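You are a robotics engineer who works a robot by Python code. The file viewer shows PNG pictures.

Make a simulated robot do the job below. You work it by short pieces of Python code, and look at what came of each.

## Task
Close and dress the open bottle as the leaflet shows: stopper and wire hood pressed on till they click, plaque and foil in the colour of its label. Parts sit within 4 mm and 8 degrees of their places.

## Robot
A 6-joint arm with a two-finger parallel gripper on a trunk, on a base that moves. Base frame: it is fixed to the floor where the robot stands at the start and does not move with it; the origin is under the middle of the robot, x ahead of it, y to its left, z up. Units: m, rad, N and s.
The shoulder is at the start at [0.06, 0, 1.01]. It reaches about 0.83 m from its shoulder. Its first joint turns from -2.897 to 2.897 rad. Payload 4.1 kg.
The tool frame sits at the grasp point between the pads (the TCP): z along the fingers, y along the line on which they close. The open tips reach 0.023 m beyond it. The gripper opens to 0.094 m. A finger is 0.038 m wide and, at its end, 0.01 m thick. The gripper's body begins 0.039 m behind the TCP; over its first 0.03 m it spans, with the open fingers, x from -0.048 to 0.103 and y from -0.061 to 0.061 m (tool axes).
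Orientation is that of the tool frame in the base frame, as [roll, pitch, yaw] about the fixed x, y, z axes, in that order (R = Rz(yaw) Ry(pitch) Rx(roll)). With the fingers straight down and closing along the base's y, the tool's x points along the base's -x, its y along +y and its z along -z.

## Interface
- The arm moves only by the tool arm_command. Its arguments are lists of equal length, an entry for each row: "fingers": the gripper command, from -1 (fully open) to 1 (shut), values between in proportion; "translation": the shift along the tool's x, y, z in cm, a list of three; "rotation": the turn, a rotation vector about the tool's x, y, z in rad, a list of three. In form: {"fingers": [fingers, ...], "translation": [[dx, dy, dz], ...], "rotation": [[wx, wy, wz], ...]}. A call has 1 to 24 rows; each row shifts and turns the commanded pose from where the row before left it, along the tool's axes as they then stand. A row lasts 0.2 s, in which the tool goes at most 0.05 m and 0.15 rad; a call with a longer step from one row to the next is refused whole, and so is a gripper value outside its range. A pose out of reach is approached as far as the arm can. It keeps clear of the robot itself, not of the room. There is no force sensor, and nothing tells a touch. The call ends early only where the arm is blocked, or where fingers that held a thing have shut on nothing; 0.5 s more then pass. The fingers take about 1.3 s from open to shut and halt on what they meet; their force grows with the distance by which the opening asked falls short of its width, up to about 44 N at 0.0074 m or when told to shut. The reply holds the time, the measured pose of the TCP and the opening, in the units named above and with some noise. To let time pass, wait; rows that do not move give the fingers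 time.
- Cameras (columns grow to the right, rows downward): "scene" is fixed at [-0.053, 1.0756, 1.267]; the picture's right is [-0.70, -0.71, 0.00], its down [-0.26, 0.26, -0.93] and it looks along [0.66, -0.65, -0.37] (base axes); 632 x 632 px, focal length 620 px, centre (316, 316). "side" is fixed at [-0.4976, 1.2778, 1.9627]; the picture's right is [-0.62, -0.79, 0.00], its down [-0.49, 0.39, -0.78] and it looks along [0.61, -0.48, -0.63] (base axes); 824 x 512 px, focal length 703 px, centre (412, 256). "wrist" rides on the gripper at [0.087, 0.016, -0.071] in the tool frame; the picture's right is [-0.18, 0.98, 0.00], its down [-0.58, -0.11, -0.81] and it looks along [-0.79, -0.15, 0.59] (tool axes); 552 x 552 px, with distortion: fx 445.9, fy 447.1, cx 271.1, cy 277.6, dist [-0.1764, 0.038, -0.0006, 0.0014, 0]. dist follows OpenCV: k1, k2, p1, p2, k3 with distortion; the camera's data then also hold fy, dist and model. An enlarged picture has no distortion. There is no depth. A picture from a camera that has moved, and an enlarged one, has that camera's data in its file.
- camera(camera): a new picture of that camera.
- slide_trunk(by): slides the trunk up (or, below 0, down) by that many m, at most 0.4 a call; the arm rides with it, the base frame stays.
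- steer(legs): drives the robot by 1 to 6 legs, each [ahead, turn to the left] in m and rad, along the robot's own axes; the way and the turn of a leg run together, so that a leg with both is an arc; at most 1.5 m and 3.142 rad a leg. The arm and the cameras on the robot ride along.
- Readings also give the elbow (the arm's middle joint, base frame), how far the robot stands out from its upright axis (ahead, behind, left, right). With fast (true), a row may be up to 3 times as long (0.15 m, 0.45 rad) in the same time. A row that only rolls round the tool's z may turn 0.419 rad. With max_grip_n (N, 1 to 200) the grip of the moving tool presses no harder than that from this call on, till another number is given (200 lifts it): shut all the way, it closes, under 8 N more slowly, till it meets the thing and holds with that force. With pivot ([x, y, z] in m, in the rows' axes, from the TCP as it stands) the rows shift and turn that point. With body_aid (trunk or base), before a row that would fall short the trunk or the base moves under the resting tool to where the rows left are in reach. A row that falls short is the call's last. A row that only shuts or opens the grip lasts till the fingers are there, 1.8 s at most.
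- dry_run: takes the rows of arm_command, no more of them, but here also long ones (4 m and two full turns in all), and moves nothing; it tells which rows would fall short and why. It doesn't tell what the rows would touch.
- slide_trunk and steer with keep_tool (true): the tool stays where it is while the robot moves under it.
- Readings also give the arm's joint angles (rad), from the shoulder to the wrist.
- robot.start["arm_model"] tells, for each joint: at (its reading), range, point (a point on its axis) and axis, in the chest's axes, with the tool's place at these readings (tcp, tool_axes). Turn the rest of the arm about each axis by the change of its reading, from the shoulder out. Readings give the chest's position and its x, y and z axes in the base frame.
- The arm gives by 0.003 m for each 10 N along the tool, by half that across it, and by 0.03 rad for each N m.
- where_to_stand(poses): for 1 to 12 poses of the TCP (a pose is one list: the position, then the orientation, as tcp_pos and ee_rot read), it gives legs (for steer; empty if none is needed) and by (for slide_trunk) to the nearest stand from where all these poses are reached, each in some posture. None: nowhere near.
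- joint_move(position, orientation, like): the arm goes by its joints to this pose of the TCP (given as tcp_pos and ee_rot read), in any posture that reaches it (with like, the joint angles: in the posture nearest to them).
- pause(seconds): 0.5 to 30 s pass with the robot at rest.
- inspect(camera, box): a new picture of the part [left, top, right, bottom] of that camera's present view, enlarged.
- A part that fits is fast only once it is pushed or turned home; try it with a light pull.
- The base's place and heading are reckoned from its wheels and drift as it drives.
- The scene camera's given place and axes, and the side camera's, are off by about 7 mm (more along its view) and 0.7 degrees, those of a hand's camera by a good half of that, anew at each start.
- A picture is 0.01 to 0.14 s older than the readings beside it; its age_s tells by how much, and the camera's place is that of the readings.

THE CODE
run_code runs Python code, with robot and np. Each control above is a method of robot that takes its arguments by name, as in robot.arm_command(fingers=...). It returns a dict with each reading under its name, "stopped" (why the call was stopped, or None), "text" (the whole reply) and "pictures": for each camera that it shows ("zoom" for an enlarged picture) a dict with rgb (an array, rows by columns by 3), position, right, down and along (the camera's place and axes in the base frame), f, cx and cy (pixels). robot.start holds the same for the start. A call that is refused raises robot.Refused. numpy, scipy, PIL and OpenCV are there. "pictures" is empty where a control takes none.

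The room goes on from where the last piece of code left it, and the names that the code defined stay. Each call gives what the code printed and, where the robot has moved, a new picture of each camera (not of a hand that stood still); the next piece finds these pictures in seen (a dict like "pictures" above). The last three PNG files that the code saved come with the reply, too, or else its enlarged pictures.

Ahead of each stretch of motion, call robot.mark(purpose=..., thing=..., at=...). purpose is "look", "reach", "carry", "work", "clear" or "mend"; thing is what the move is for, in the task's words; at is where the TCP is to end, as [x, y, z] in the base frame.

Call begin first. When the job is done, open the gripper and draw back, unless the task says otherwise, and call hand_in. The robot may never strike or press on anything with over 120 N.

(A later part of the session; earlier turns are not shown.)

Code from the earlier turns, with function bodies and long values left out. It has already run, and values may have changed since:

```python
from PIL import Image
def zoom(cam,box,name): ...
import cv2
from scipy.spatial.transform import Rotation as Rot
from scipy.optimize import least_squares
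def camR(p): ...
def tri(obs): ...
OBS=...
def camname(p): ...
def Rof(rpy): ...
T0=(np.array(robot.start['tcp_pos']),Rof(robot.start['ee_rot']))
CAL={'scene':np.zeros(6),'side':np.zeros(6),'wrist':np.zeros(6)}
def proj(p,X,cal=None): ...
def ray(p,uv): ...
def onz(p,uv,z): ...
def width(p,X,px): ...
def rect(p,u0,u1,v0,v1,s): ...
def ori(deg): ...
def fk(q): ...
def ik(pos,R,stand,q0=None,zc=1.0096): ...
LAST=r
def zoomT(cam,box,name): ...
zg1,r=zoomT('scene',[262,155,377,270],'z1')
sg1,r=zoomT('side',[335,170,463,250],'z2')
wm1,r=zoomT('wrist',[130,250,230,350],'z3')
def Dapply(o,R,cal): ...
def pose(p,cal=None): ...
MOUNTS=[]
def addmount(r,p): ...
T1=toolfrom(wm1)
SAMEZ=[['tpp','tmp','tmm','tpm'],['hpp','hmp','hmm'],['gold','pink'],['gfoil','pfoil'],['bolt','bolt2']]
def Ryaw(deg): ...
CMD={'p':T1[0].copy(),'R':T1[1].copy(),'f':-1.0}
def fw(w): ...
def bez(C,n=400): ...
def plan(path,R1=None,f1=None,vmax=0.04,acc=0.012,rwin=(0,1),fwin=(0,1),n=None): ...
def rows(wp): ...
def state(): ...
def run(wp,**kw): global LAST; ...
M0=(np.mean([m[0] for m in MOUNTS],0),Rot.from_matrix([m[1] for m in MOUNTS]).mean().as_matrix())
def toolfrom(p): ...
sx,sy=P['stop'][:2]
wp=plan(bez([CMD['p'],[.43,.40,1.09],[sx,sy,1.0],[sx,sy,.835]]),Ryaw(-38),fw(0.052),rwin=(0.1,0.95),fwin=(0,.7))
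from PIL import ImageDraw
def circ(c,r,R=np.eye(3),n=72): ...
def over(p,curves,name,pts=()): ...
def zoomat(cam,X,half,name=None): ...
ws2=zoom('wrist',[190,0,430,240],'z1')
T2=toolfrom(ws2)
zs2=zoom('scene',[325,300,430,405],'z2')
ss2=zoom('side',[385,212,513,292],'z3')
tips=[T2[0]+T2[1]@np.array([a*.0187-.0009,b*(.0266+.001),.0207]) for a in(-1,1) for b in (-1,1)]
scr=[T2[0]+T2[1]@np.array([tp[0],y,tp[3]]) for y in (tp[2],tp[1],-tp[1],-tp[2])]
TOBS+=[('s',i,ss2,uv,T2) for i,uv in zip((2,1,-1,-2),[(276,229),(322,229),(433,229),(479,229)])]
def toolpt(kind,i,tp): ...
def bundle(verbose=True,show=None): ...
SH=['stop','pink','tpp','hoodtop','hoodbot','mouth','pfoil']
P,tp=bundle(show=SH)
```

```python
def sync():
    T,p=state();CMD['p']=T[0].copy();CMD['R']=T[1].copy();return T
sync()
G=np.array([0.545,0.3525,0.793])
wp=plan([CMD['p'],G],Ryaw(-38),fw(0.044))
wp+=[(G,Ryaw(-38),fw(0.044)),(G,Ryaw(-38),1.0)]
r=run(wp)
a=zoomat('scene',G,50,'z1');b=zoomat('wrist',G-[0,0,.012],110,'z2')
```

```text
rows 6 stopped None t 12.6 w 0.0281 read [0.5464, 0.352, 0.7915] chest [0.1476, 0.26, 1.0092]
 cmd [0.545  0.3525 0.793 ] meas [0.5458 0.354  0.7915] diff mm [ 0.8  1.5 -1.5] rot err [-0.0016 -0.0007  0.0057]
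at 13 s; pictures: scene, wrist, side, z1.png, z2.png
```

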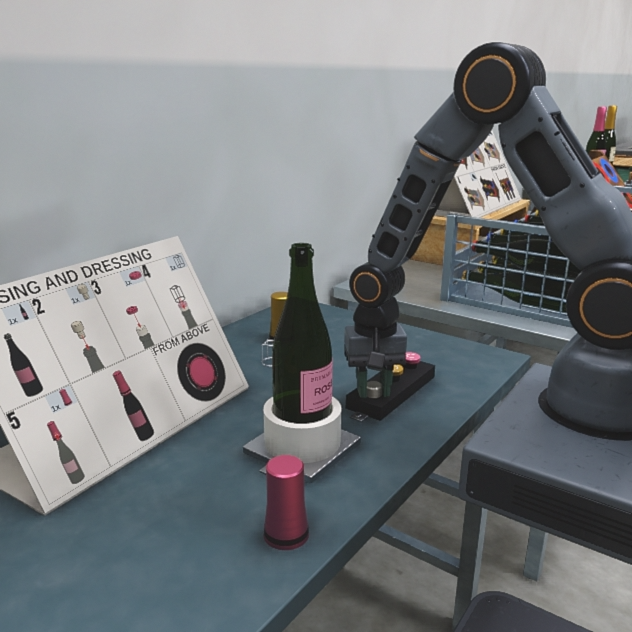

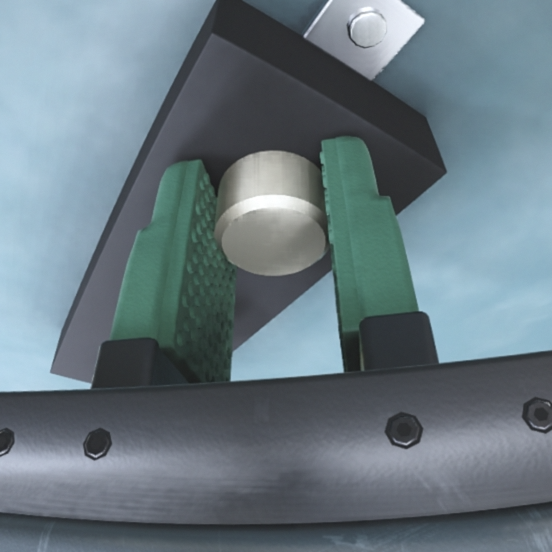

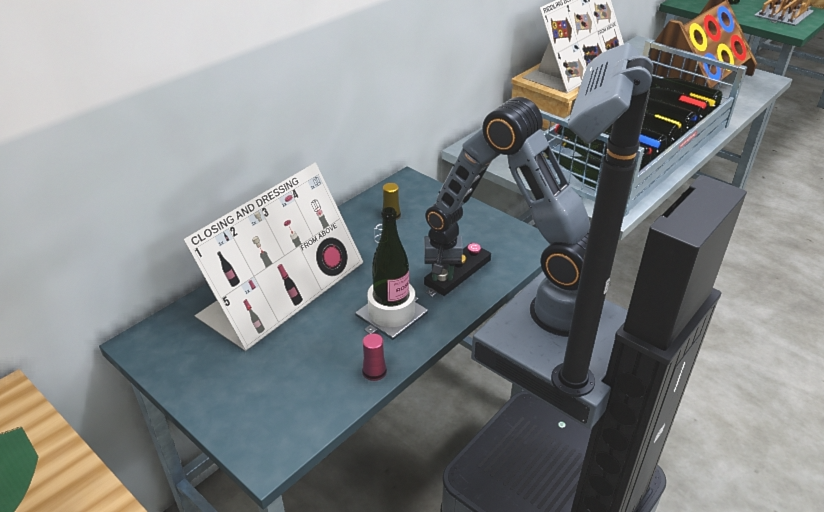

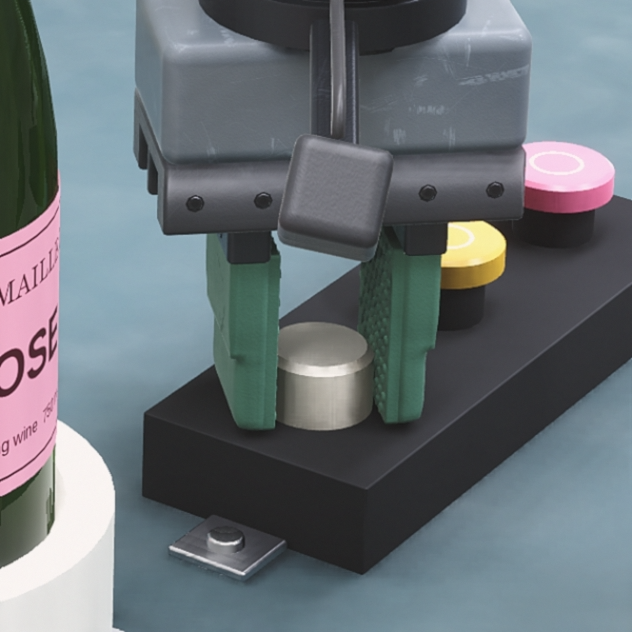

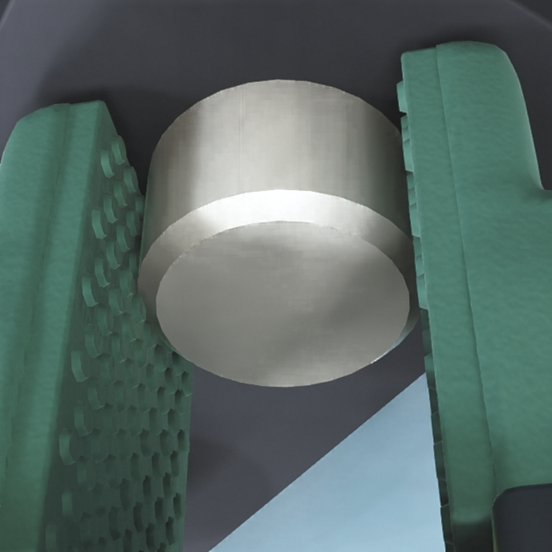

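```python
T3=toolfrom(b)
def screws(T): return [T[0]+T[1]@toolpt('s',i,tp) for i in (2,1,-1,-2)]
print(proj(a,screws(T3)))
print(proj(a,screws((np.array(r['tcp_pos']),Rof(r['ee_rot'])))))
c=zoom('wrist',[190,0,470,280],'z1')
over(c,[circ(P['stop']+[0,0,.001],.0125),circ(P['stop']-[0,0,.017],.015)],'z1',[P['tpp'],P['tmp'],P['bolt']])
print(proj(c,[P['tpp'],P['tmp'],P['bolt']]))
for k in range(3): print(state()[0][0])
print(toolfrom(seen['wrist'])[0], r['pictures'].keys(), r['text'])
```

```text
[[189.5273 205.0026]
 [257.9161 201.9435]
 [423.3008 194.5457]
 [490.8658 191.5234]]
[[193.183  202.2808]
 [261.4307 199.1246]
 [426.4603 191.4923]
 [493.8746 188.3746]]
[[472.2898 361.2869]
 [ 45.2563 105.9314]
 [334.7929  96.0291]]
[0.5458 0.354  0.7915]
[0.5458 0.354  0.7915]
[0.5458 0.354  0.7915]
[0.5458 0.354  0.7915] dict_keys([]) time: 12.6
tcp_pos: [0.5464, 0.352, 0.7915]
ee_rot: [-3.14, 0.001, 2.486]
gripper_width: 0.0281
joint angles: [-0.035, 0.511, 0.0, 2.231, -0.005, 0.401, 0.897]
elbow: [0.3858, 0.3148, 1.2674]
joints allow a turn about the tool's z of: [2.094, -3.84]
trunk travel left (down, up): [-0.44, 0.15]
robot x, y, heading: [0.1467, 0.2582, 0.197]
stands out: [0.463, 0.264, 0.301, 0.268]
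chest position: [0.1476, 0.26, 1.0092]
chest axes: [[0.98, 0.1991, 0.0], [-0.1991, 0.98, -0.0001], [0.0, 0.0001, 1.0]]
at 13 s; pictures: z1.png
```

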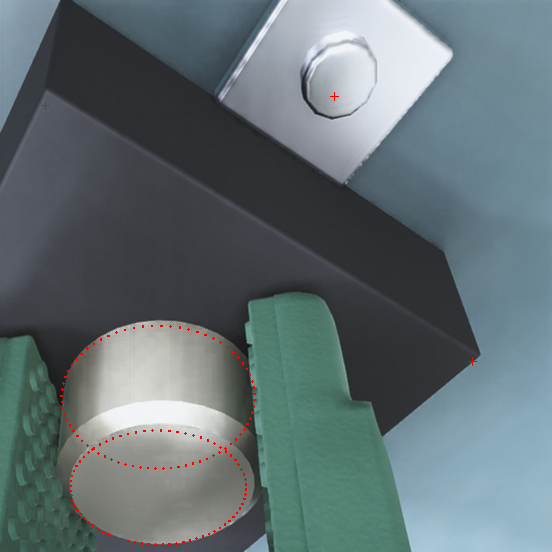

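```python
M0=(np.array([0.0872,0.0157,-0.0713]),Rot.from_matrix([m[1] for m in MOUNTS]).mean().as_matrix())
def rv(w): return cv2.Rodrigues(np.asarray(w,float))[0]
def lg(R): return cv2.Rodrigues(R)[0].ravel() if np.trace(R)<2.99 else 0.5*np.array([R[2,1]-R[1,2],R[0,2]-R[2,0],R[1,0]-R[0,1]])
FR=[]
def addframe(p,pos,rot,pre=False):
    FR.append(dict(key=np.array(p['position']),Tc=toolfrom(p),Tr=(np.array(pos),Rof(rot)),d=np.zeros(6),pre=pre));return len(FR)-1
addframe(robot.start['pictures']['wrist'],robot.start['tcp_pos'],robot.start['ee_rot'],True)
addframe(wm1,[0.4469,0.5679,1.0974],[3.141,-0.002,-2.942])
addframe(ws2,[0.5455,0.3541,0.8363],Rot.from_matrix(camR(ws2)@MOUNTS[2][1].T).as_euler('xyz'))
addframe(c,LAST['tcp_pos'],LAST['ee_rot'])
def fidx(p): 
    d=[np.linalg.norm(f['key']-p['position']) for f in FR];k=len(d)-1-int(np.argmin(d[::-1]));assert d[k]<1e-6;return k
def tool(k,cal=None,raw=False):
    cal=cal or CAL;f=FR[k];d=cal['fd'][k] if 'fd' in cal else f['d']
    o,R=f['Tc'][0]+d[:3],rv(d[3:])@f['Tc'][1]
    return Dapply(o,R,cal) if f['pre'] and not raw else (o,R)
def Dapply(o,R,cal):
    d=cal['D'];Rz=rv([0,0,d[2]]);c=np.array([.15,.26,0])
    return Rz@(o-c)+c+[d[0],d[1],0],Rz@R
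def pose(p,cal=None):
    cal=cal or CAL
    if '_k' not in p:
        p['_n']=camname(p);p['_R']=camR(p);p['_k']=fidx(p) if p['_n']=='wrist' else p['_n']
    ch=cal.get('cache')
    if ch is not None and p['_k'] in ch: return ch[p['_k']]
    c=cal[p['_n']]
    if p['_n']=='wrist':
        o,R=tool(p['_k'],cal);o,R=o+R@M0[0],R@M0[1];out=(o+R@c[:3],R@rv(c[3:]))
    else:
        R=p['_R'];out=Dapply(p['position']+R@c[:3],R@rv(c[3:]),cal)
    if ch is not None: ch[p['_k']]=out
    return out
TOBS=[(k,i,p,uv,0 if T is T0 else 1 if T is T1 else 2) for k,i,p,uv,T in TOBS]
TOBS+=[('s',i,a,uv,3) for i,uv in zip((2,1,-1,-2),[(195,203),(262,200),(427,193),(494,190)])]
OBS['tpp'].append((c,(479,355)));OBS['tmp'].append((c,(48,90)));OBS['bolt'].append((c,(338,82)))
def bundle(show=None):
    names=list(OBS);nf=len(FR);b0=30+6*nf
    X0=np.concatenate([P[n] if n in P else tri(OBS[n])[0] for n in names])
    x0=np.concatenate([CAL['scene'],CAL['side'],CAL['wrist'],CAL['D'],tp]+[f['d'] for f in FR]+[X0])
    def unpack(x):
        return {'scene':x[:6],'side':x[6:12],'wrist':x[12:18],'D':x[18:21],'fd':x[30:b0].reshape(-1,6),'cache':{}},x[21:30],dict(zip(names,x[b0:].reshape(-1,3)))
    def tres(cal,tp):
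        Ts=[tool(k,cal) for k in range(nf)]
        return [proj(p,Ts[k][0]+Ts[k][1]@toolpt(kind,i,tp),cal)-uv for kind,i,p,uv,k in TOBS]
    def res(x):
        cal,tp,P=unpack(x); r=[]
        for k,s in (('scene',1),('side',1),('wrist',.55)):
            r+=list(cal[k]/(s*np.array([.004,.004,.007,.007,.007,.007])))
        r+=list(cal['D']/[.02,.02,.03]);r+=list(tp[7:9]/.00005)
        for k,f in enumerate(FR):
            r+=list(cal['fd'][k]/([.0008]*3+[.002]*3));o,R=tool(k,cal,True)
            r+=list((o-f['Tr'][0])/.0007)+list(lg(R@f['Tr'][1].T)/.002)
        for n in names:
            for p,uv in OBS[n]: r+=list((proj(p,P[n],cal)-uv)/(2 if p['_n']=='wrist' else 1.0))
        for e,ob in zip(tres(cal,tp),TOBS): r+=list(e/(6 if ob[2]['_n']=='wrist' else 1.0))
        for g in SAMEZ:
            zs=np.array([P[n][2] for n in g]); r+=list((zs-zs.mean())/0.0002)
        r+=list((P['hoodtop']-P['hoodbot'])[:2]/0.0003)
        r.append((P['hoodbot'][2]-0.0015-P['tabc'][2])/0.001)
        r.append((tp[3]+0.0495)/0.0005)
        return np.array(r)
    s=least_squares(res,x0,x_scale=0.01,loss='soft_l1',f_scale=2,max_nfev=20)
    cal,tp_,P_=unpack(s.x)
    for k in CAL: CAL[k]=cal[k]
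    for f,d in zip(FR,cal['fd']): f['d']=d
    C=np.linalg.inv(s.jac.T@s.jac); sd=np.sqrt(np.diag(C))
    print('cost',s.cost,'n',len(s.fun)); 
    for i,k in enumerate(CAL): print(k,cal[k])
    print('tp',tp_); print(np.round(tres(cal,tp_),1).tolist())
    for k,f in enumerate(FR): print('frame',k,tool(k)[0],f['d'],'vs read',tool(k,raw=True)[0]-f['Tr'][0],lg(tool(k,raw=True)[1]@f['Tr'][1].T))
    for i,n in enumerate(names):
        if show is None or n in show: print(n,P_[n],sd[b0+3*i:b0+3+3*i],[np.round(proj(p,P_[n])-uv,1).tolist() for p,uv in OBS[n]])
    return P_,tp_
P,tp=bundle(show=SH+['tmp','bolt'])
over(c,[circ(P['stop']+[0,0,.001],.0125),circ(P['stop']-[0,0,.017],.015)],'z1',[P['tpp'],P['tmp'],P['bolt']])
```

```text
cost 35.56645905568972 n 330
scene [ 0.0025 -0.0032 -0.0043  0.0094 -0.0057 -0.0052]
side [-0.0008 -0.0014 -0.004  -0.0002  0.0011  0.0022]
wrist [ 0.0001 -0.002   0.0055  0.0009 -0.002  -0.0013]
D [-0.004   0.0005  0.0065]
tp [ 0.0259  0.0216  0.0393 -0.0495  0.0101  0.0627 -0.0341 -0.     -0.    ]
[[0.0, 0.2], [0.3, -0.2], [0.2, 0.4], [0.1, -0.3], [-0.4, -0.2], [-0.5, 0.9], [-0.1, -0.1], [-2.0, 2.4], [0.7, 1.6], [1.1, 0.3], [1.7, -0.7], [0.4, -0.1], [-0.2, 0.3], [0.4, -1.9], [-0.6, 0.1], [0.5, -0.0], [-0.5, -0.2], [-0.6, -0.4], [-0.2, 0.0], [-0.1, -0.7], [0.4, 0.2], [0.6, 0.7], [-0.0, 0.4], [-0.0, -0.4], [-0.1, -0.2], [0.3, 1.5], [0.3, 0.4], [0.4, -0.1], [-0.2, -0.0], [0.1, 0.0], [-0.0, 0.2], [-0.4, 0.2], [0.1, 0.1], [-0.2, 0.1], [-0.9, 0.3], [0.1, 0.2], [0.3, -0.2], [0.5, -0.3]]
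frame 0 [0.3506 0.2451 1.0975] [-0.0001 -0.0003 -0.0001  0.0009 -0.001  -0.0012] vs read [0.0001 0.0003 0.0001] [-0.0001  0.0002  0.0005]
frame 1 [0.4468 0.5673 1.0972] [ 0.0004  0.0008 -0.0001 -0.0006  0.0007 -0.0001] vs read [-0.0001 -0.0006 -0.0002] [-0.0006 -0.0008  0.0004]
frame 2 [0.5449 0.354  0.8364] [ 0.0004  0.0004  0.     -0.0005  0.0005  0.0005] vs read [-0.0006 -0.0001  0.0001] [ 0.0009  0.0006 -0.0008]
frame 3 [0.546  0.3526 0.7915] [ 0.0006 -0.0013 -0.0001  0.0003  0.0003  0.0005] vs read [-0.0004  0.0006  0.    ] [ 0.     -0.0004 -0.0004]
stop [0.5455 0.353  0.7839] [0.0006 0.0006 0.0008] [[0.3, 0.5], [0.2, -0.3], [0.6, 1.8], [-0.6, 2.5], [-0.3, -1.6]]
pink [0.5687 0.2211 0.7895] [0.0008 0.0008 0.0008] [[-0.3, 0.3], [0.2, -0.2], [-0.1, -0.4]]
tpp [0.5743 0.3902 0.7669] [0.0006 0.0005 0.0008] [[-0.8, -0.6], [0.2, -0.8], [0.1, -1.0], [-0.2, -0.7], [-0.6, -0.1], [-0.3, -1.3]]
tmp [0.5062 0.3781 0.767 ] [0.0006 0.0005 0.0008] [[-0.6, -0.0], [-0.5, 0.4], [-1.1, -0.1], [-0.1, -0.8], [-0.9, 0.2]]
bolt [0.5382 0.3962 0.747 ] [0.0006 0.0005 0.0008] [[0.3, 0.3], [0.6, 0.3], [0.9, 0.1], [0.1, 0.5], [1.1, 0.9]]
hoodtop [0.8041 0.3635 0.784 ] [0.001  0.0009 0.0009] [[0.1, -0.0], [-0.1, 0.2], [0.1, 0.4]]
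hoodbot [0.8041 0.3636 0.7427] [0.001  0.0009 0.0009] [[0.1, 0.0], [-0.1, 0.1], [-0.3, 0.4]]
mouth [0.5354 0.5259 1.061 ] [0.0006 0.0005 0.0007] [[-0.1, 0.2], [0.5, -0.8], [0.6, -0.4]]
pfoil [0.408  0.6703 0.843 ] [0.0011 0.001  0.001 ] [[0.4, -0.1], [-0.8, 0.1]]
at 13 s; pictures: z1.png
```

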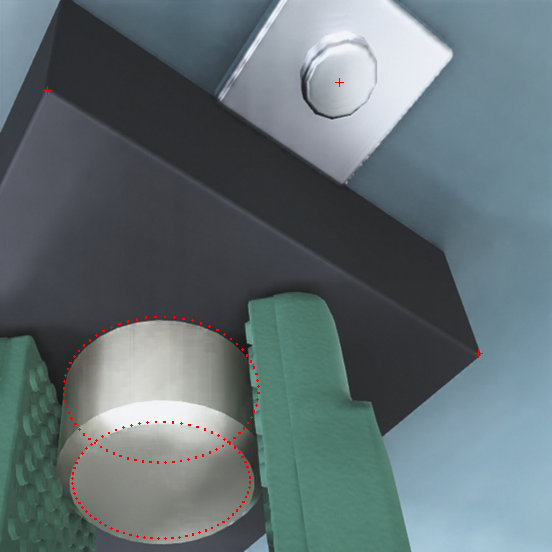

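```python
def run(wp,**kw):
    global LAST
    r=robot.arm_command(**rows(wp),**kw);LAST=r
    CMD.update(p=np.array(wp[-1][0]),R=wp[-1][1],f=wp[-1][2])
    T,p=state();k=addframe(p,r['tcp_pos'],r['ee_rot']);f=FR[k]
    f['d']=0.5*np.r_[f['Tr'][0]-f['Tc'][0],lg(f['Tr'][1]@f['Tc'][1].T)];T=tool(k)
    print('frame',k,'rows',len(wp),'stopped',r['stopped'],'t',r['time'],'w',r['gripper_width'],'read',r['tcp_pos'],'chest',r['chest position'])
    print(' cmd',CMD['p'],'meas',T[0],'diff mm',np.round(1000*(T[0]-CMD['p']),1),'rot err',lg(T[1]@CMD['R'].T))
    return r
CMD['p']=np.array([0.5454,0.3523,0.7916]);CMD['R']=rv([0,0,0.004])@Ryaw(-38)
m=P['mouth'];p0=CMD['p'].copy()
path=np.vstack([[p0],bez([p0+[0,0,.035],[p0[0],p0[1],1.1],[m[0],m[1]-.03,1.2],[m[0],m[1],1.118]])])
wp=plan(path,Ryaw(-38),rwin=(.2,.8),acc=0.01)
for p,R,f in wp: print(p,round(np.hypot(*(p-m)[:2]),3))
robot.mark(purpose='carry',thing='stopper',at=[m[0],m[1],1.086])
r=run(wp)
a4=zoomat('scene',m+[0,0,.055],50,'z1');s4=zoomat('side',m+[0,0,.055],40,'z2');w4=zoom('wrist',[150,40,400,290],'z3')
print(proj(a4,screws(tool(4))),proj(s4,screws(tool(4))),proj(w4,m))
```

```text
[0.5454 0.3523 0.7981] 0.174
[0.5454 0.3523 0.8138] 0.174
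[0.5454 0.3524 0.8387] 0.174
[0.5453 0.3537 0.8728] 0.172
[0.5451 0.3571 0.9096] 0.169
[0.5447 0.3626 0.9461] 0.164
[0.5442 0.3705 0.9822] 0.156
[0.5434 0.3812 1.0175] 0.145
[0.5425 0.395  1.0517] 0.131
[0.5414 0.4126 1.0842] 0.113
[0.54   0.4348 1.1136] 0.091
[0.5382 0.463  1.1372] 0.063
[0.5365 0.4945 1.1456] 0.031
[0.5356 0.5156 1.1353] 0.01
[0.5354 0.5238 1.1231] 0.002
[0.5354 0.5259 1.118 ] 0.0
frame 4 rows 16 stopped None t 16.3 w 0.0281 read [0.5355, 0.5252, 1.1191] chest [0.1476, 0.26, 1.0092]
 cmd [0.5354 0.5259 1.118 ] meas [0.5358 0.5254 1.1187] diff mm [ 0.4 -0.5  0.7] rot err [-0.0029 -0.0007 -0.0026]
[[125.6285  80.8285]
 [215.7714  79.7328]
 [434.1506  77.0783]
 [523.0085  75.9982]] [[289.9802 171.0338]
 [343.8013 170.9787]
 [475.1493 170.8443]
 [528.9877 170.7892]] [273.0867 199.1616]
at 16 s; pictures: scene, wrist, side, z1.png, z2.png, z3.png
```

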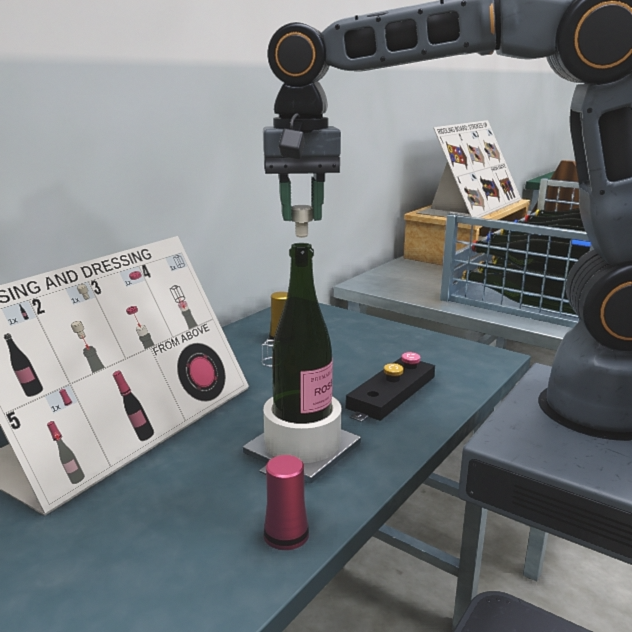

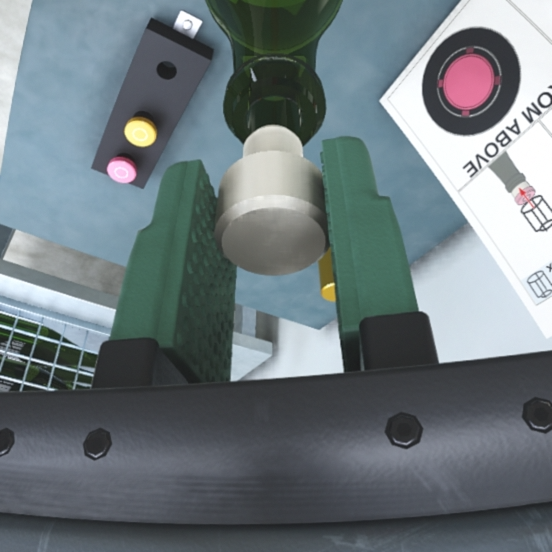

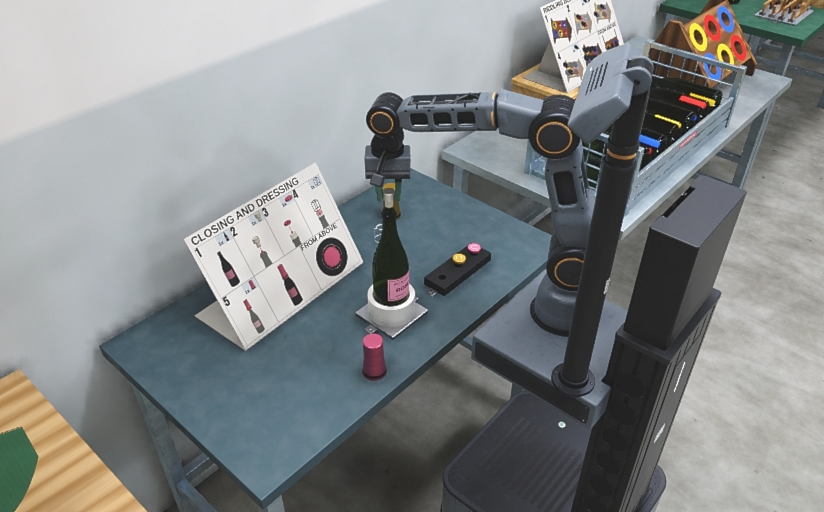

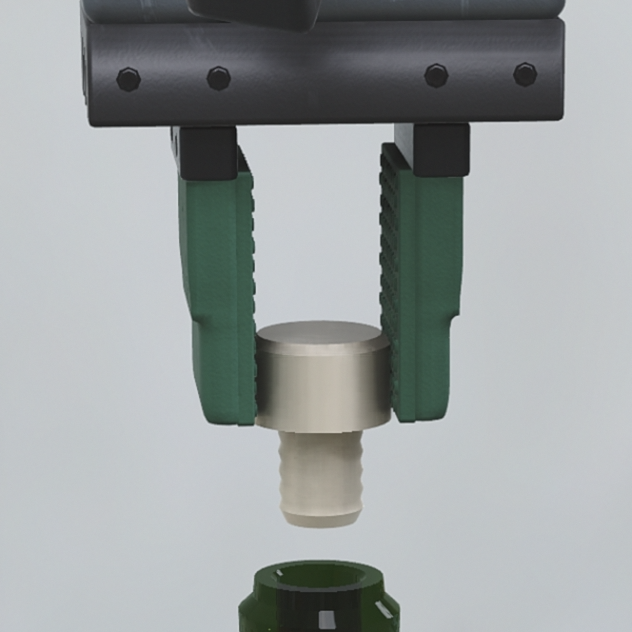

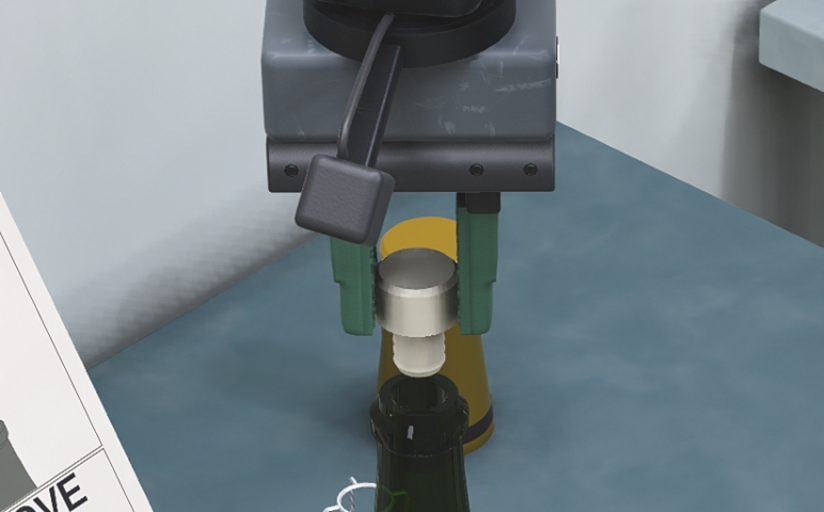

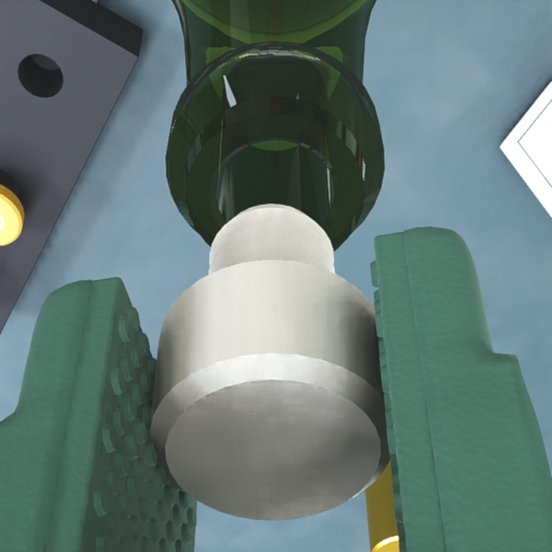

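```python
TOBS+=[('s',i,a4,uv,4) for i,uv in zip((2,1,-1,-2),[(128,79),(218,78),(436,75),(525,74)])]
TOBS+=[('s',i,s4,uv,4) for i,uv in zip((2,-1,-2),[(291.5,170),(477,170),(530.5,170)])]
wt4=zoom('wrist',[60,5,240,185],'z1')
print({n:proj(wt4,P[n]) for n in ('pink','gold','tpp','tmp','tmm','bolt')})
wm4=zoom('wrist',[215,45,335,165],'z2')
im=wm4['rgb'].astype(float)/255;Image.fromarray((im**0.55*255).astype(np.uint8)).save('z2.png')
print(proj(wm4,P['mouth']))
```

```text
{'pink': array([226.8984, 514.9824]), 'gold': array([275.2257, 411.7393]), 'tpp': array([464.086 , 206.3231]), 'tmp': array([276.2889, 100.1536]), 'tmm': array([140.7624, 500.5485]), 'bolt': array([393.7438,  97.3061])}
[270.0842 366.1002]
at 16 s; pictures: z1.png, z2.png
```

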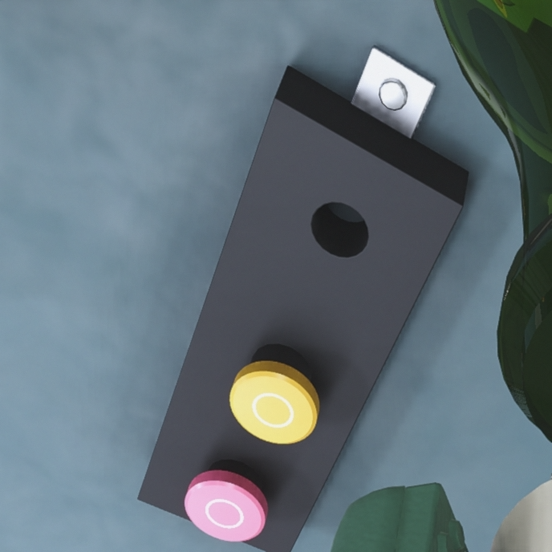

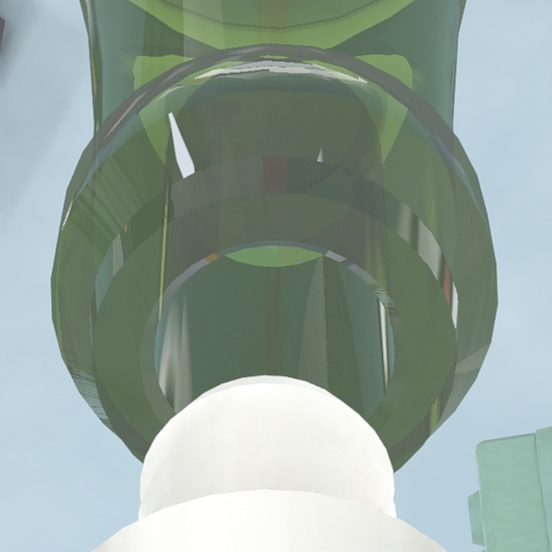

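```python
def cfit(p,pts,z):
    Q=np.array([onz(p,uv,z)[:2] for uv in pts]);A=np.c_[2*Q,np.ones(len(Q))];s=np.linalg.lstsq(A,(Q**2).sum(1),rcond=None)[0]
    c=np.r_[s[:2],z];rr=np.sqrt(s[2]+s[0]**2+s[1]**2);print('  circle',c,'r',round(rr*1000,2),'res',np.round(1000*(np.linalg.norm(Q-c[:2],axis=1)-rr),2),proj(p,c));return tuple(proj(p,c))
u1=cfit(wm4,[(141,355),(275,240),(407,355),(160,418)],1.061)
u2=cfit(wm4,[(91,350),(275,192),(457,345),(106,412),(440,415)],1.061)
OBS['mouth'].append((wm4,tuple(np.mean([u1,u2],0))))
OBS['pink'].append((wt4,(224.5,513.5)));OBS['gold'].append((wt4,(273,410)));OBS['tpp'].append((wt4,(463,205)));OBS['tmp'].append((wt4,(275,98)));OBS['tmm'].append((wt4,(138,498)));OBS['bolt'].append((wt4,(392,95)))
OBS['st4']=[(w4,cfit(w4,[(165,447),(381,447),(272,379),(273,519)],1.112)),(a4,(323,332)),(s4,(417,268))]
P,tp=bundle(show=['mouth','st4','pink','hoodtop','pfoil'])
T=tool(4);print('stopper top in tool',T[1].T@(P['st4']-T[0]),'tool z',T[1][:,2])
t=P['st4']
cs=[circ(t,.0125),circ(t-[0,0,.002],.015),circ(t-[0,0,.018],.015),circ(t-[0,0,.037],.009),circ(t-[0,0,.040],.0074),circ(P['mouth'],.0137),circ(P['mouth'],.01)]
over(w4,cs,'z1');over(a4,cs,'z2')
```

```text
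circle [0.5354 0.5263 1.061 ] r 10.01 res [-0.01  0.01 -0.    0.01] [273.8678 363.5934]
  circle [0.5354 0.5263 1.061 ] r 13.67 res [ 0.08 -0.05  0.08 -0.05 -0.05] [273.9213 363.7993]
  circle [0.5358 0.5253 1.112 ] r 13.07 res [ 0.05  0.05 -0.05 -0.04] [272.9322 455.5285]
cost 40.939045081993925 n 376
scene [ 0.0026 -0.0032 -0.0047  0.0093 -0.0059 -0.0054]
side [-0.0005 -0.0018 -0.0044 -0.0006  0.0008  0.0018]
wrist [-0.     -0.002   0.0055  0.0011 -0.0009 -0.0012]
D [-0.004   0.0006  0.006 ]
tp [ 0.0259  0.0216  0.0393 -0.0495  0.0101  0.0628 -0.0342 -0.     -0.    ]
[[-0.0, 0.2], [0.2, -0.2], [0.3, 0.4], [0.1, -0.3], [-0.3, -0.2], [-0.4, 0.8], [-0.0, -0.1], [-1.6, 2.0], [2.1, 1.3], [3.3, 0.5], [3.8, -0.3], [0.4, -0.1], [-0.2, 0.3], [0.4, -1.9], [-0.6, 0.1], [0.6, -0.0], [-0.4, -0.3], [-0.6, -0.5], [-0.1, -0.1], [-0.1, -0.8], [0.4, 0.2], [0.6, 0.6], [0.0, 0.4], [-0.0, -0.4], [-0.1, -0.2], [0.3, 1.5], [0.4, 0.4], [0.4, -0.1], [-0.2, -0.0], [0.1, 0.1], [0.0, 0.2], [-0.3, 0.1], [0.1, 0.1], [-0.2, 0.1], [-0.9, 0.3], [0.1, 0.2], [0.3, -0.2], [0.5, -0.3], [0.0, -0.1], [0.1, -0.2], [0.4, 0.3], [0.2, 0.3], [-0.2, 0.1], [-0.5, -0.1], [-0.2, -0.1]]
frame 0 [0.3506 0.2451 1.0975] [-0.0001 -0.0003 -0.0001  0.0007 -0.0008 -0.0013] vs read [0.0001 0.0003 0.0001] [-0.0003  0.0004  0.0004]
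frame 1 [0.447  0.5673 1.0971] [ 0.0005  0.0008 -0.0002 -0.0009  0.0009 -0.0006] vs read [ 0.0001 -0.0006 -0.0003] [-0.0009 -0.0006 -0.0002]
frame 2 [0.5449 0.3541 0.8364] [ 0.0003  0.0005 -0.0001 -0.0006  0.0005  0.0005] vs read [-0.0006 -0.      0.0001] [ 0.0009  0.0006 -0.0008]
frame 3 [0.546  0.3528 0.7914] [ 0.0005 -0.0011 -0.0001  0.0004  0.0002  0.0005] vs read [-0.0004  0.0008 -0.0001] [ 0.0001 -0.0004 -0.0004]
frame 4 [0.5357 0.5252 1.119 ] [-0.0004 -0.0005  0.0007  0.0005 -0.0006  0.0001] vs read [ 0.0002 -0.     -0.0001] [-0.0003 -0.0008  0.0016]
pink [0.5685 0.2213 0.7895] [0.0007 0.0007 0.0008] [[-0.2, 0.2], [0.2, -0.2], [-0.0, -0.5], [0.6, -0.0]]
hoodtop [0.8038 0.3638 0.7839] [0.0009 0.0009 0.0009] [[0.1, -0.1], [-0.1, 0.2], [0.2, 0.3]]
mouth [0.5356 0.5259 1.0608] [0.0005 0.0004 0.0006] [[-0.0, 0.2], [0.6, -0.9], [0.2, -0.1], [0.4, -0.4]]
pfoil [0.408  0.6705 0.8429] [0.001  0.0009 0.0009] [[0.4, -0.2], [-0.8, 0.2]]
st4 [0.5351 0.5253 1.1129] [0.0006 0.0005 0.0006] [[-2.8, 0.5], [-2.0, 0.1], [0.7, 0.2]]
stopper top in tool [ 0.0006 -0.0003  0.0061] tool z [ 0.0013 -0.0028 -1.    ]
at 16 s; pictures: z1.png, z2.png
```

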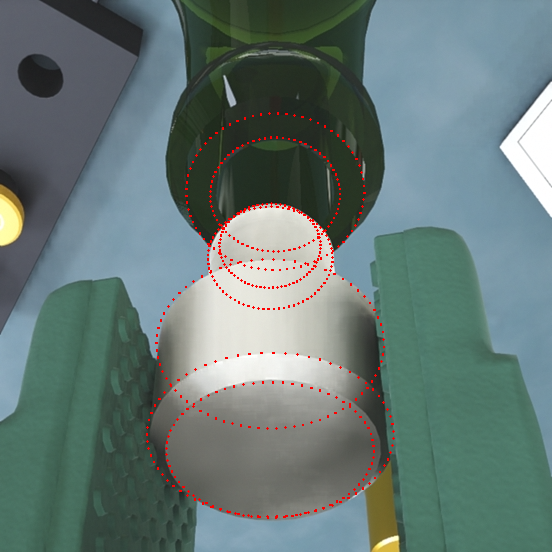

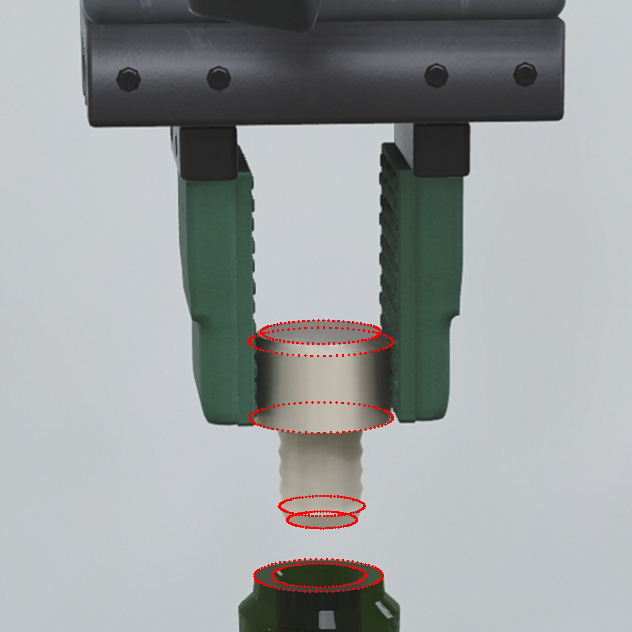

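```python
m=P['mouth'].copy();p0=CMD['p'].copy()
B=np.array([p0[0]+.0003,p0[1]+.0005,0])
wp=plan([p0,B+[0,0,1.112],B+[0,0,1.084]],acc=.005,vmax=.008)
r=run(wp)
a5=zoomat('scene',m+[0,0,.03],50,'z1')
```

```text
frame 5 rows 6 stopped None t 17.6 w 0.0281 read [0.5364, 0.5262, 1.0863] chest [0.1475, 0.2599, 1.0092]
 cmd [0.5357 0.5264 1.084 ] meas [0.5359 0.5263 1.0863] diff mm [ 0.2 -0.1  2.3] rot err [-0.0037 -0.001  -0.0033]
at 18 s; pictures: scene, wrist, side, z1.png
```

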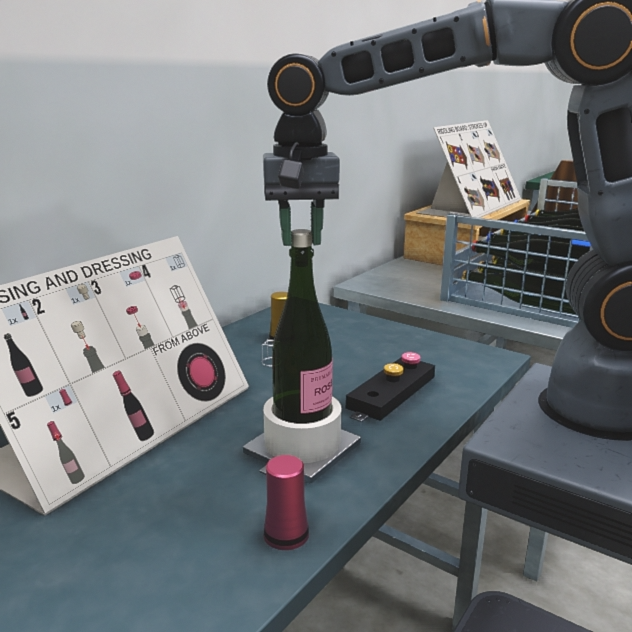

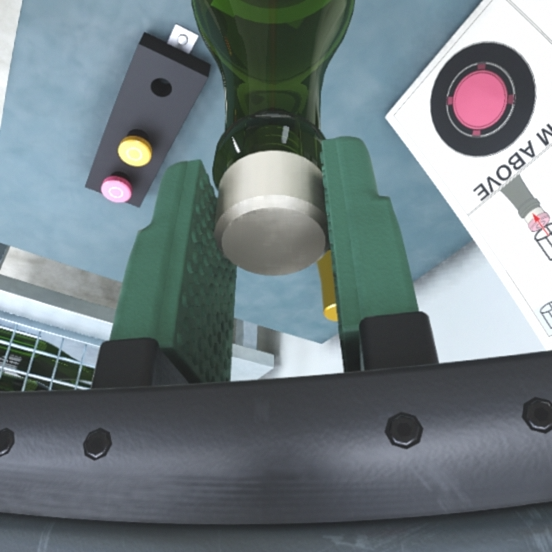

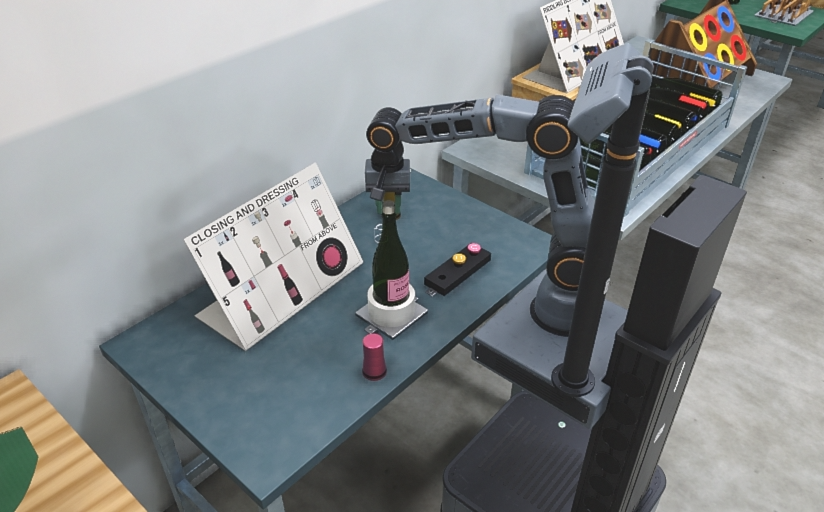

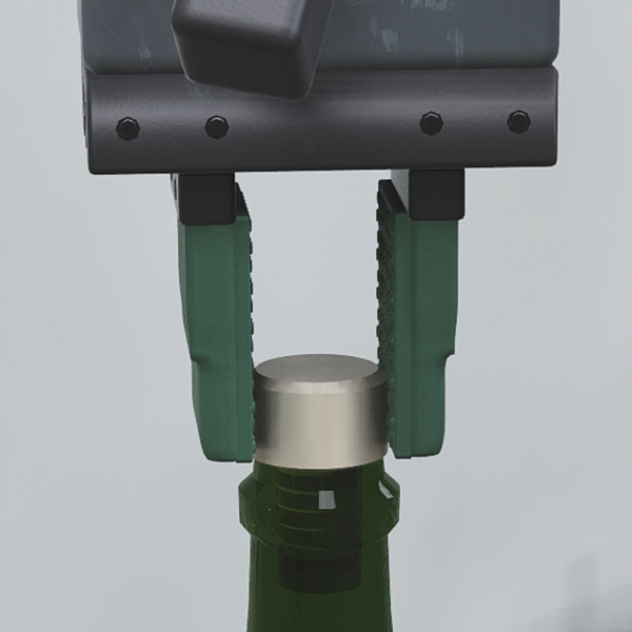

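```python
def zat(p,uv,xy):
    o,d=ray(p,uv);t=((np.array(xy[:2])-o[:2])@d[:2])/(d[:2]@d[:2]);return o+t*d
print('top before',zat(a5,(320,367),m))
robot.mark(purpose='work',thing='stopper',at=[m[0],m[1],1.085])
wp=[(B+[0,0,z],CMD['R'],1.0) for z in (1.080,1.076,1.072,1.072)]
r=run(wp)
a6=zoomat('scene',m+[0,0,.03],50,'z1')
over(a6,[circ(m+[0,0,.018],.013),circ(m,.015)],'z2')
print(proj(a5,screws(tool(5))),proj(a6,screws(tool(6))))
```

```text
top before [0.5353 0.5256 1.08  ]
frame 6 rows 4 stopped None t 18.5 w 0.0281 read [0.535, 0.526, 1.0847] chest [0.1472, 0.2579, 1.0106]
 cmd [0.5357 0.5264 1.072 ] meas [0.5354 0.5256 1.0849] diff mm [-0.3 -0.8 12.9] rot err [ 0.0009 -0.0056 -0.0018]
[[126.4298 126.7428]
 [215.2521 125.3078]
 [430.5253 121.83  ]
 [518.1061 120.4151]] [[132.8082 132.5852]
 [221.5693 131.692 ]
 [436.6323 129.5277]
 [524.1026 128.6474]]
at 19 s; pictures: scene, wrist, side, z1.png, z2.png
```

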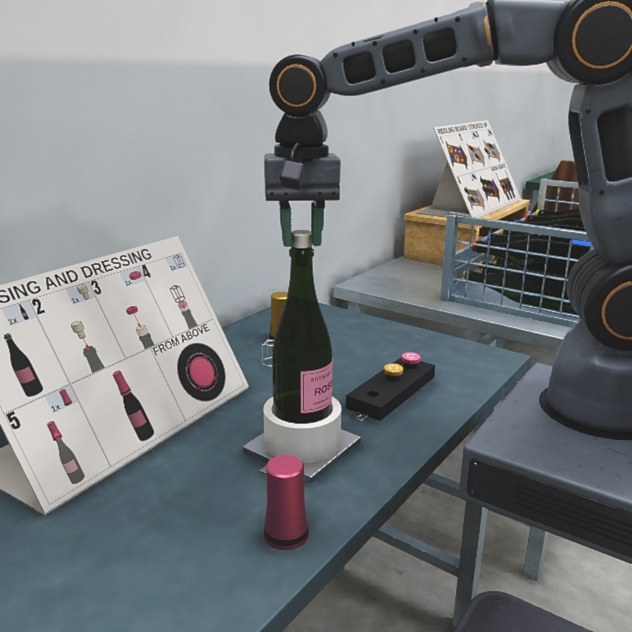

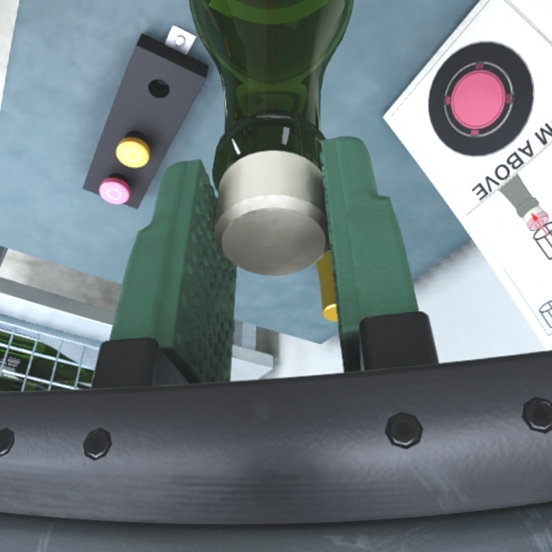

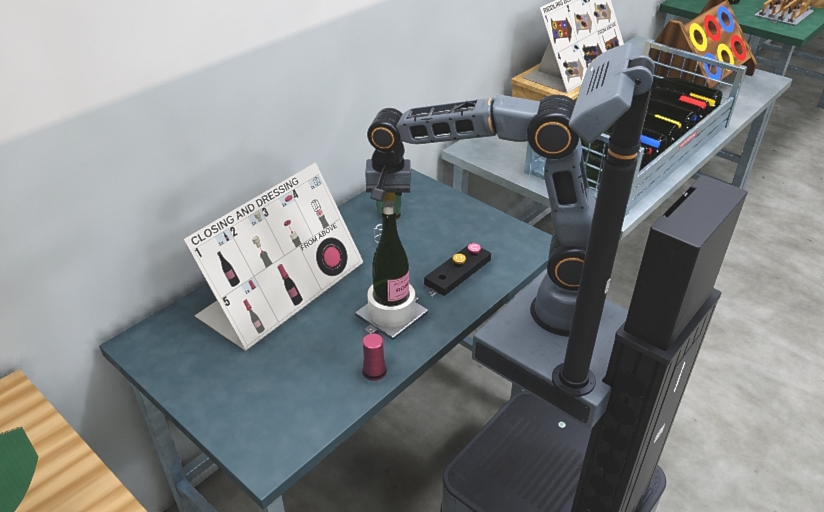

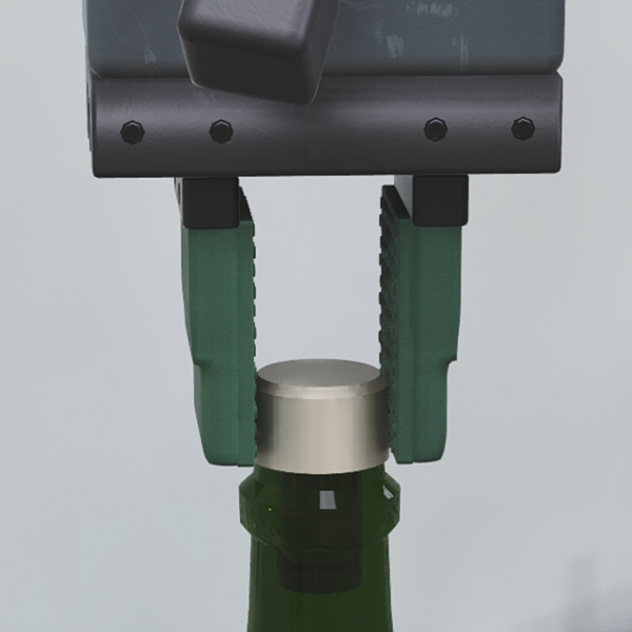

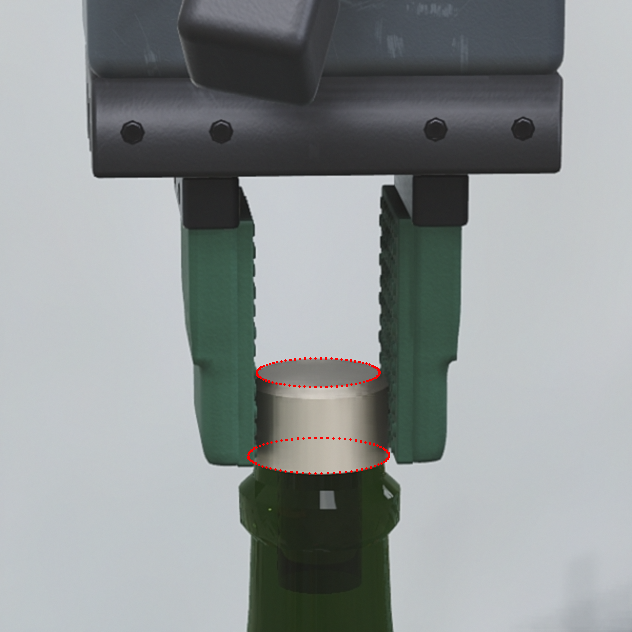

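```python
wp=[(B+[0,0,z],CMD['R'],1.0) for z in (1.078,1.084,1.087,1.087)]
r=run(wp)
a7=zoomat('scene',m+[0,0,.03],50,'z1')
over(a7,[circ(m+[0,0,.018],.013),circ(m,.015)],'z1')
print(proj(a7,screws(tool(7))))
```

```text
frame 7 rows 4 stopped None t 19.4 w 0.0281 read [0.5354, 0.5255, 1.0858] chest [0.1475, 0.2595, 1.0086]
 cmd [0.5357 0.5264 1.087 ] meas [0.5361 0.5264 1.086 ] diff mm [ 0.5 -0.  -1. ] rot err [-0.0028 -0.0021 -0.0023]
[[125.9496 128.1854]
 [214.7504 126.858 ]
 [429.9469 123.6413]
 [517.4866 122.3328]]
at 19 s; pictures: scene, wrist, side, z1.png
```

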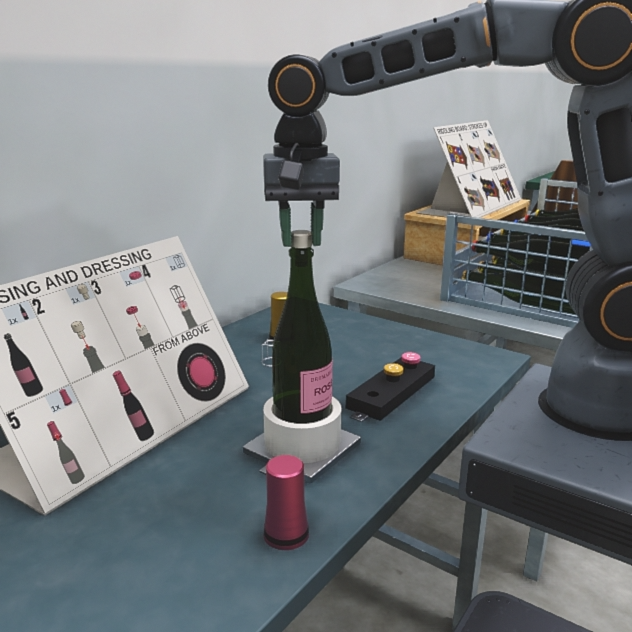

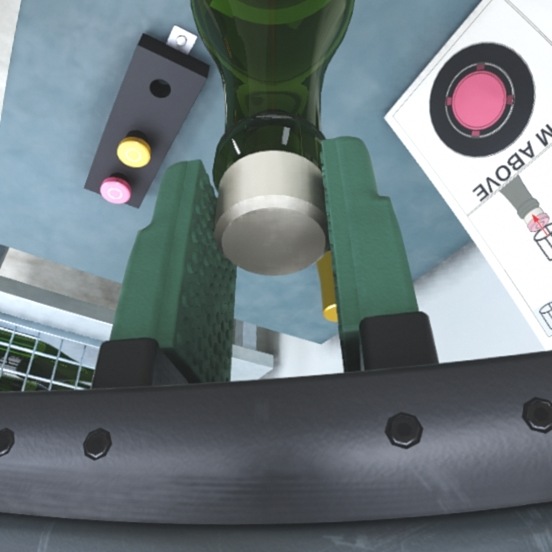

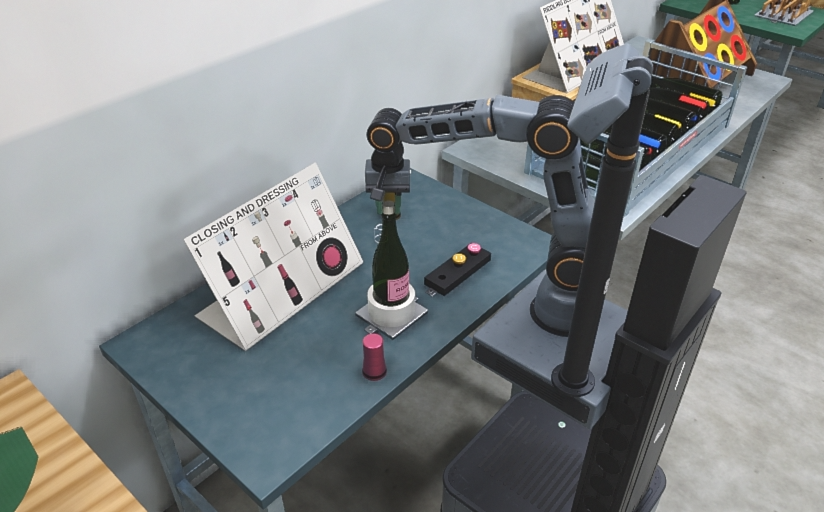

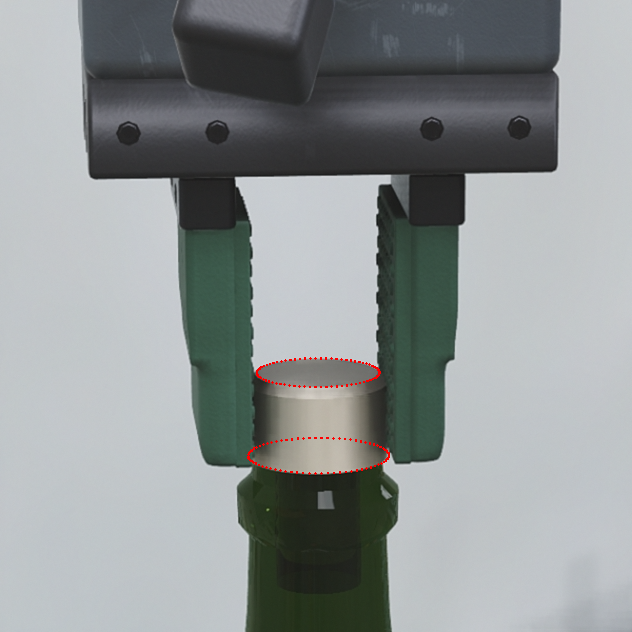

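```python
wp=[(B+[0,0,z],CMD['R'],1.0) for z in (1.0895,1.0895)]
r=run(wp)
a8=zoomat('scene',m+[0,0,.03],50,'z1')
over(a8,[circ(m+[0,0,.018],.013),circ(m,.015)],'z1')
def shift(p,q,box,rad=25):
    l,t,r_,b=box;g=lambda z:cv2.cvtColor(z['rgb'],cv2.COLOR_RGB2GRAY).astype(np.float32)
    c=cv2.matchTemplate(g(q)[t-rad:b+rad,l-rad:r_+rad],g(p)[t:b,l:r_],cv2.TM_CCOEFF_NORMED);j,i=np.unravel_index(c.argmax(),c.shape)
    f=lambda a,b,c:0.5*(a-c)/(a-2*b+c)
    try: return round(i-rad+f(*c[j,i-1:i+2]),1),round(j-rad+f(*c[j-1:j+2,i]),1),round(float(c.max()),2)
    except Exception: return i-rad,j-rad
for q in (a5,a7,a8): print('stopper',shift(a6,q,(265,350,375,485)),'ring',shift(a6,q,(228,490,270,560)),'hand',shift(a6,q,(80,100,260,190)))
```

```text
frame 8 rows 2 stopped None t 19.9 w 0.0281 read [0.5359, 0.526, 1.0859] chest [0.1477, 0.2598, 1.0088]
 cmd [0.5357 0.5264 1.0895] meas [0.5361 0.5264 1.0856] diff mm [ 0.5 -0.  -3.9] rot err [-0.0039  0.     -0.0019]
stopper (np.float64(-1.8), np.float64(-4.7), 0.99) ring (np.float64(-0.4), np.float64(0.3), 1.0) hand (np.float64(-4.2), np.float64(-3.8), 0.99)
stopper (np.float64(-2.3), np.float64(0.1), 1.0) ring (np.float64(-1.9), np.float64(0.1), 1.0) hand (np.float64(-3.7), np.float64(0.8), 0.99)
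stopper (np.float64(-5.4), np.float64(-0.3), 0.99) ring (np.float64(-4.7), np.float64(-0.3), 1.0) hand (np.float64(-7.3), np.float64(0.6), 0.99)
at 20 s; pictures: scene, wrist, side, z1.png
```

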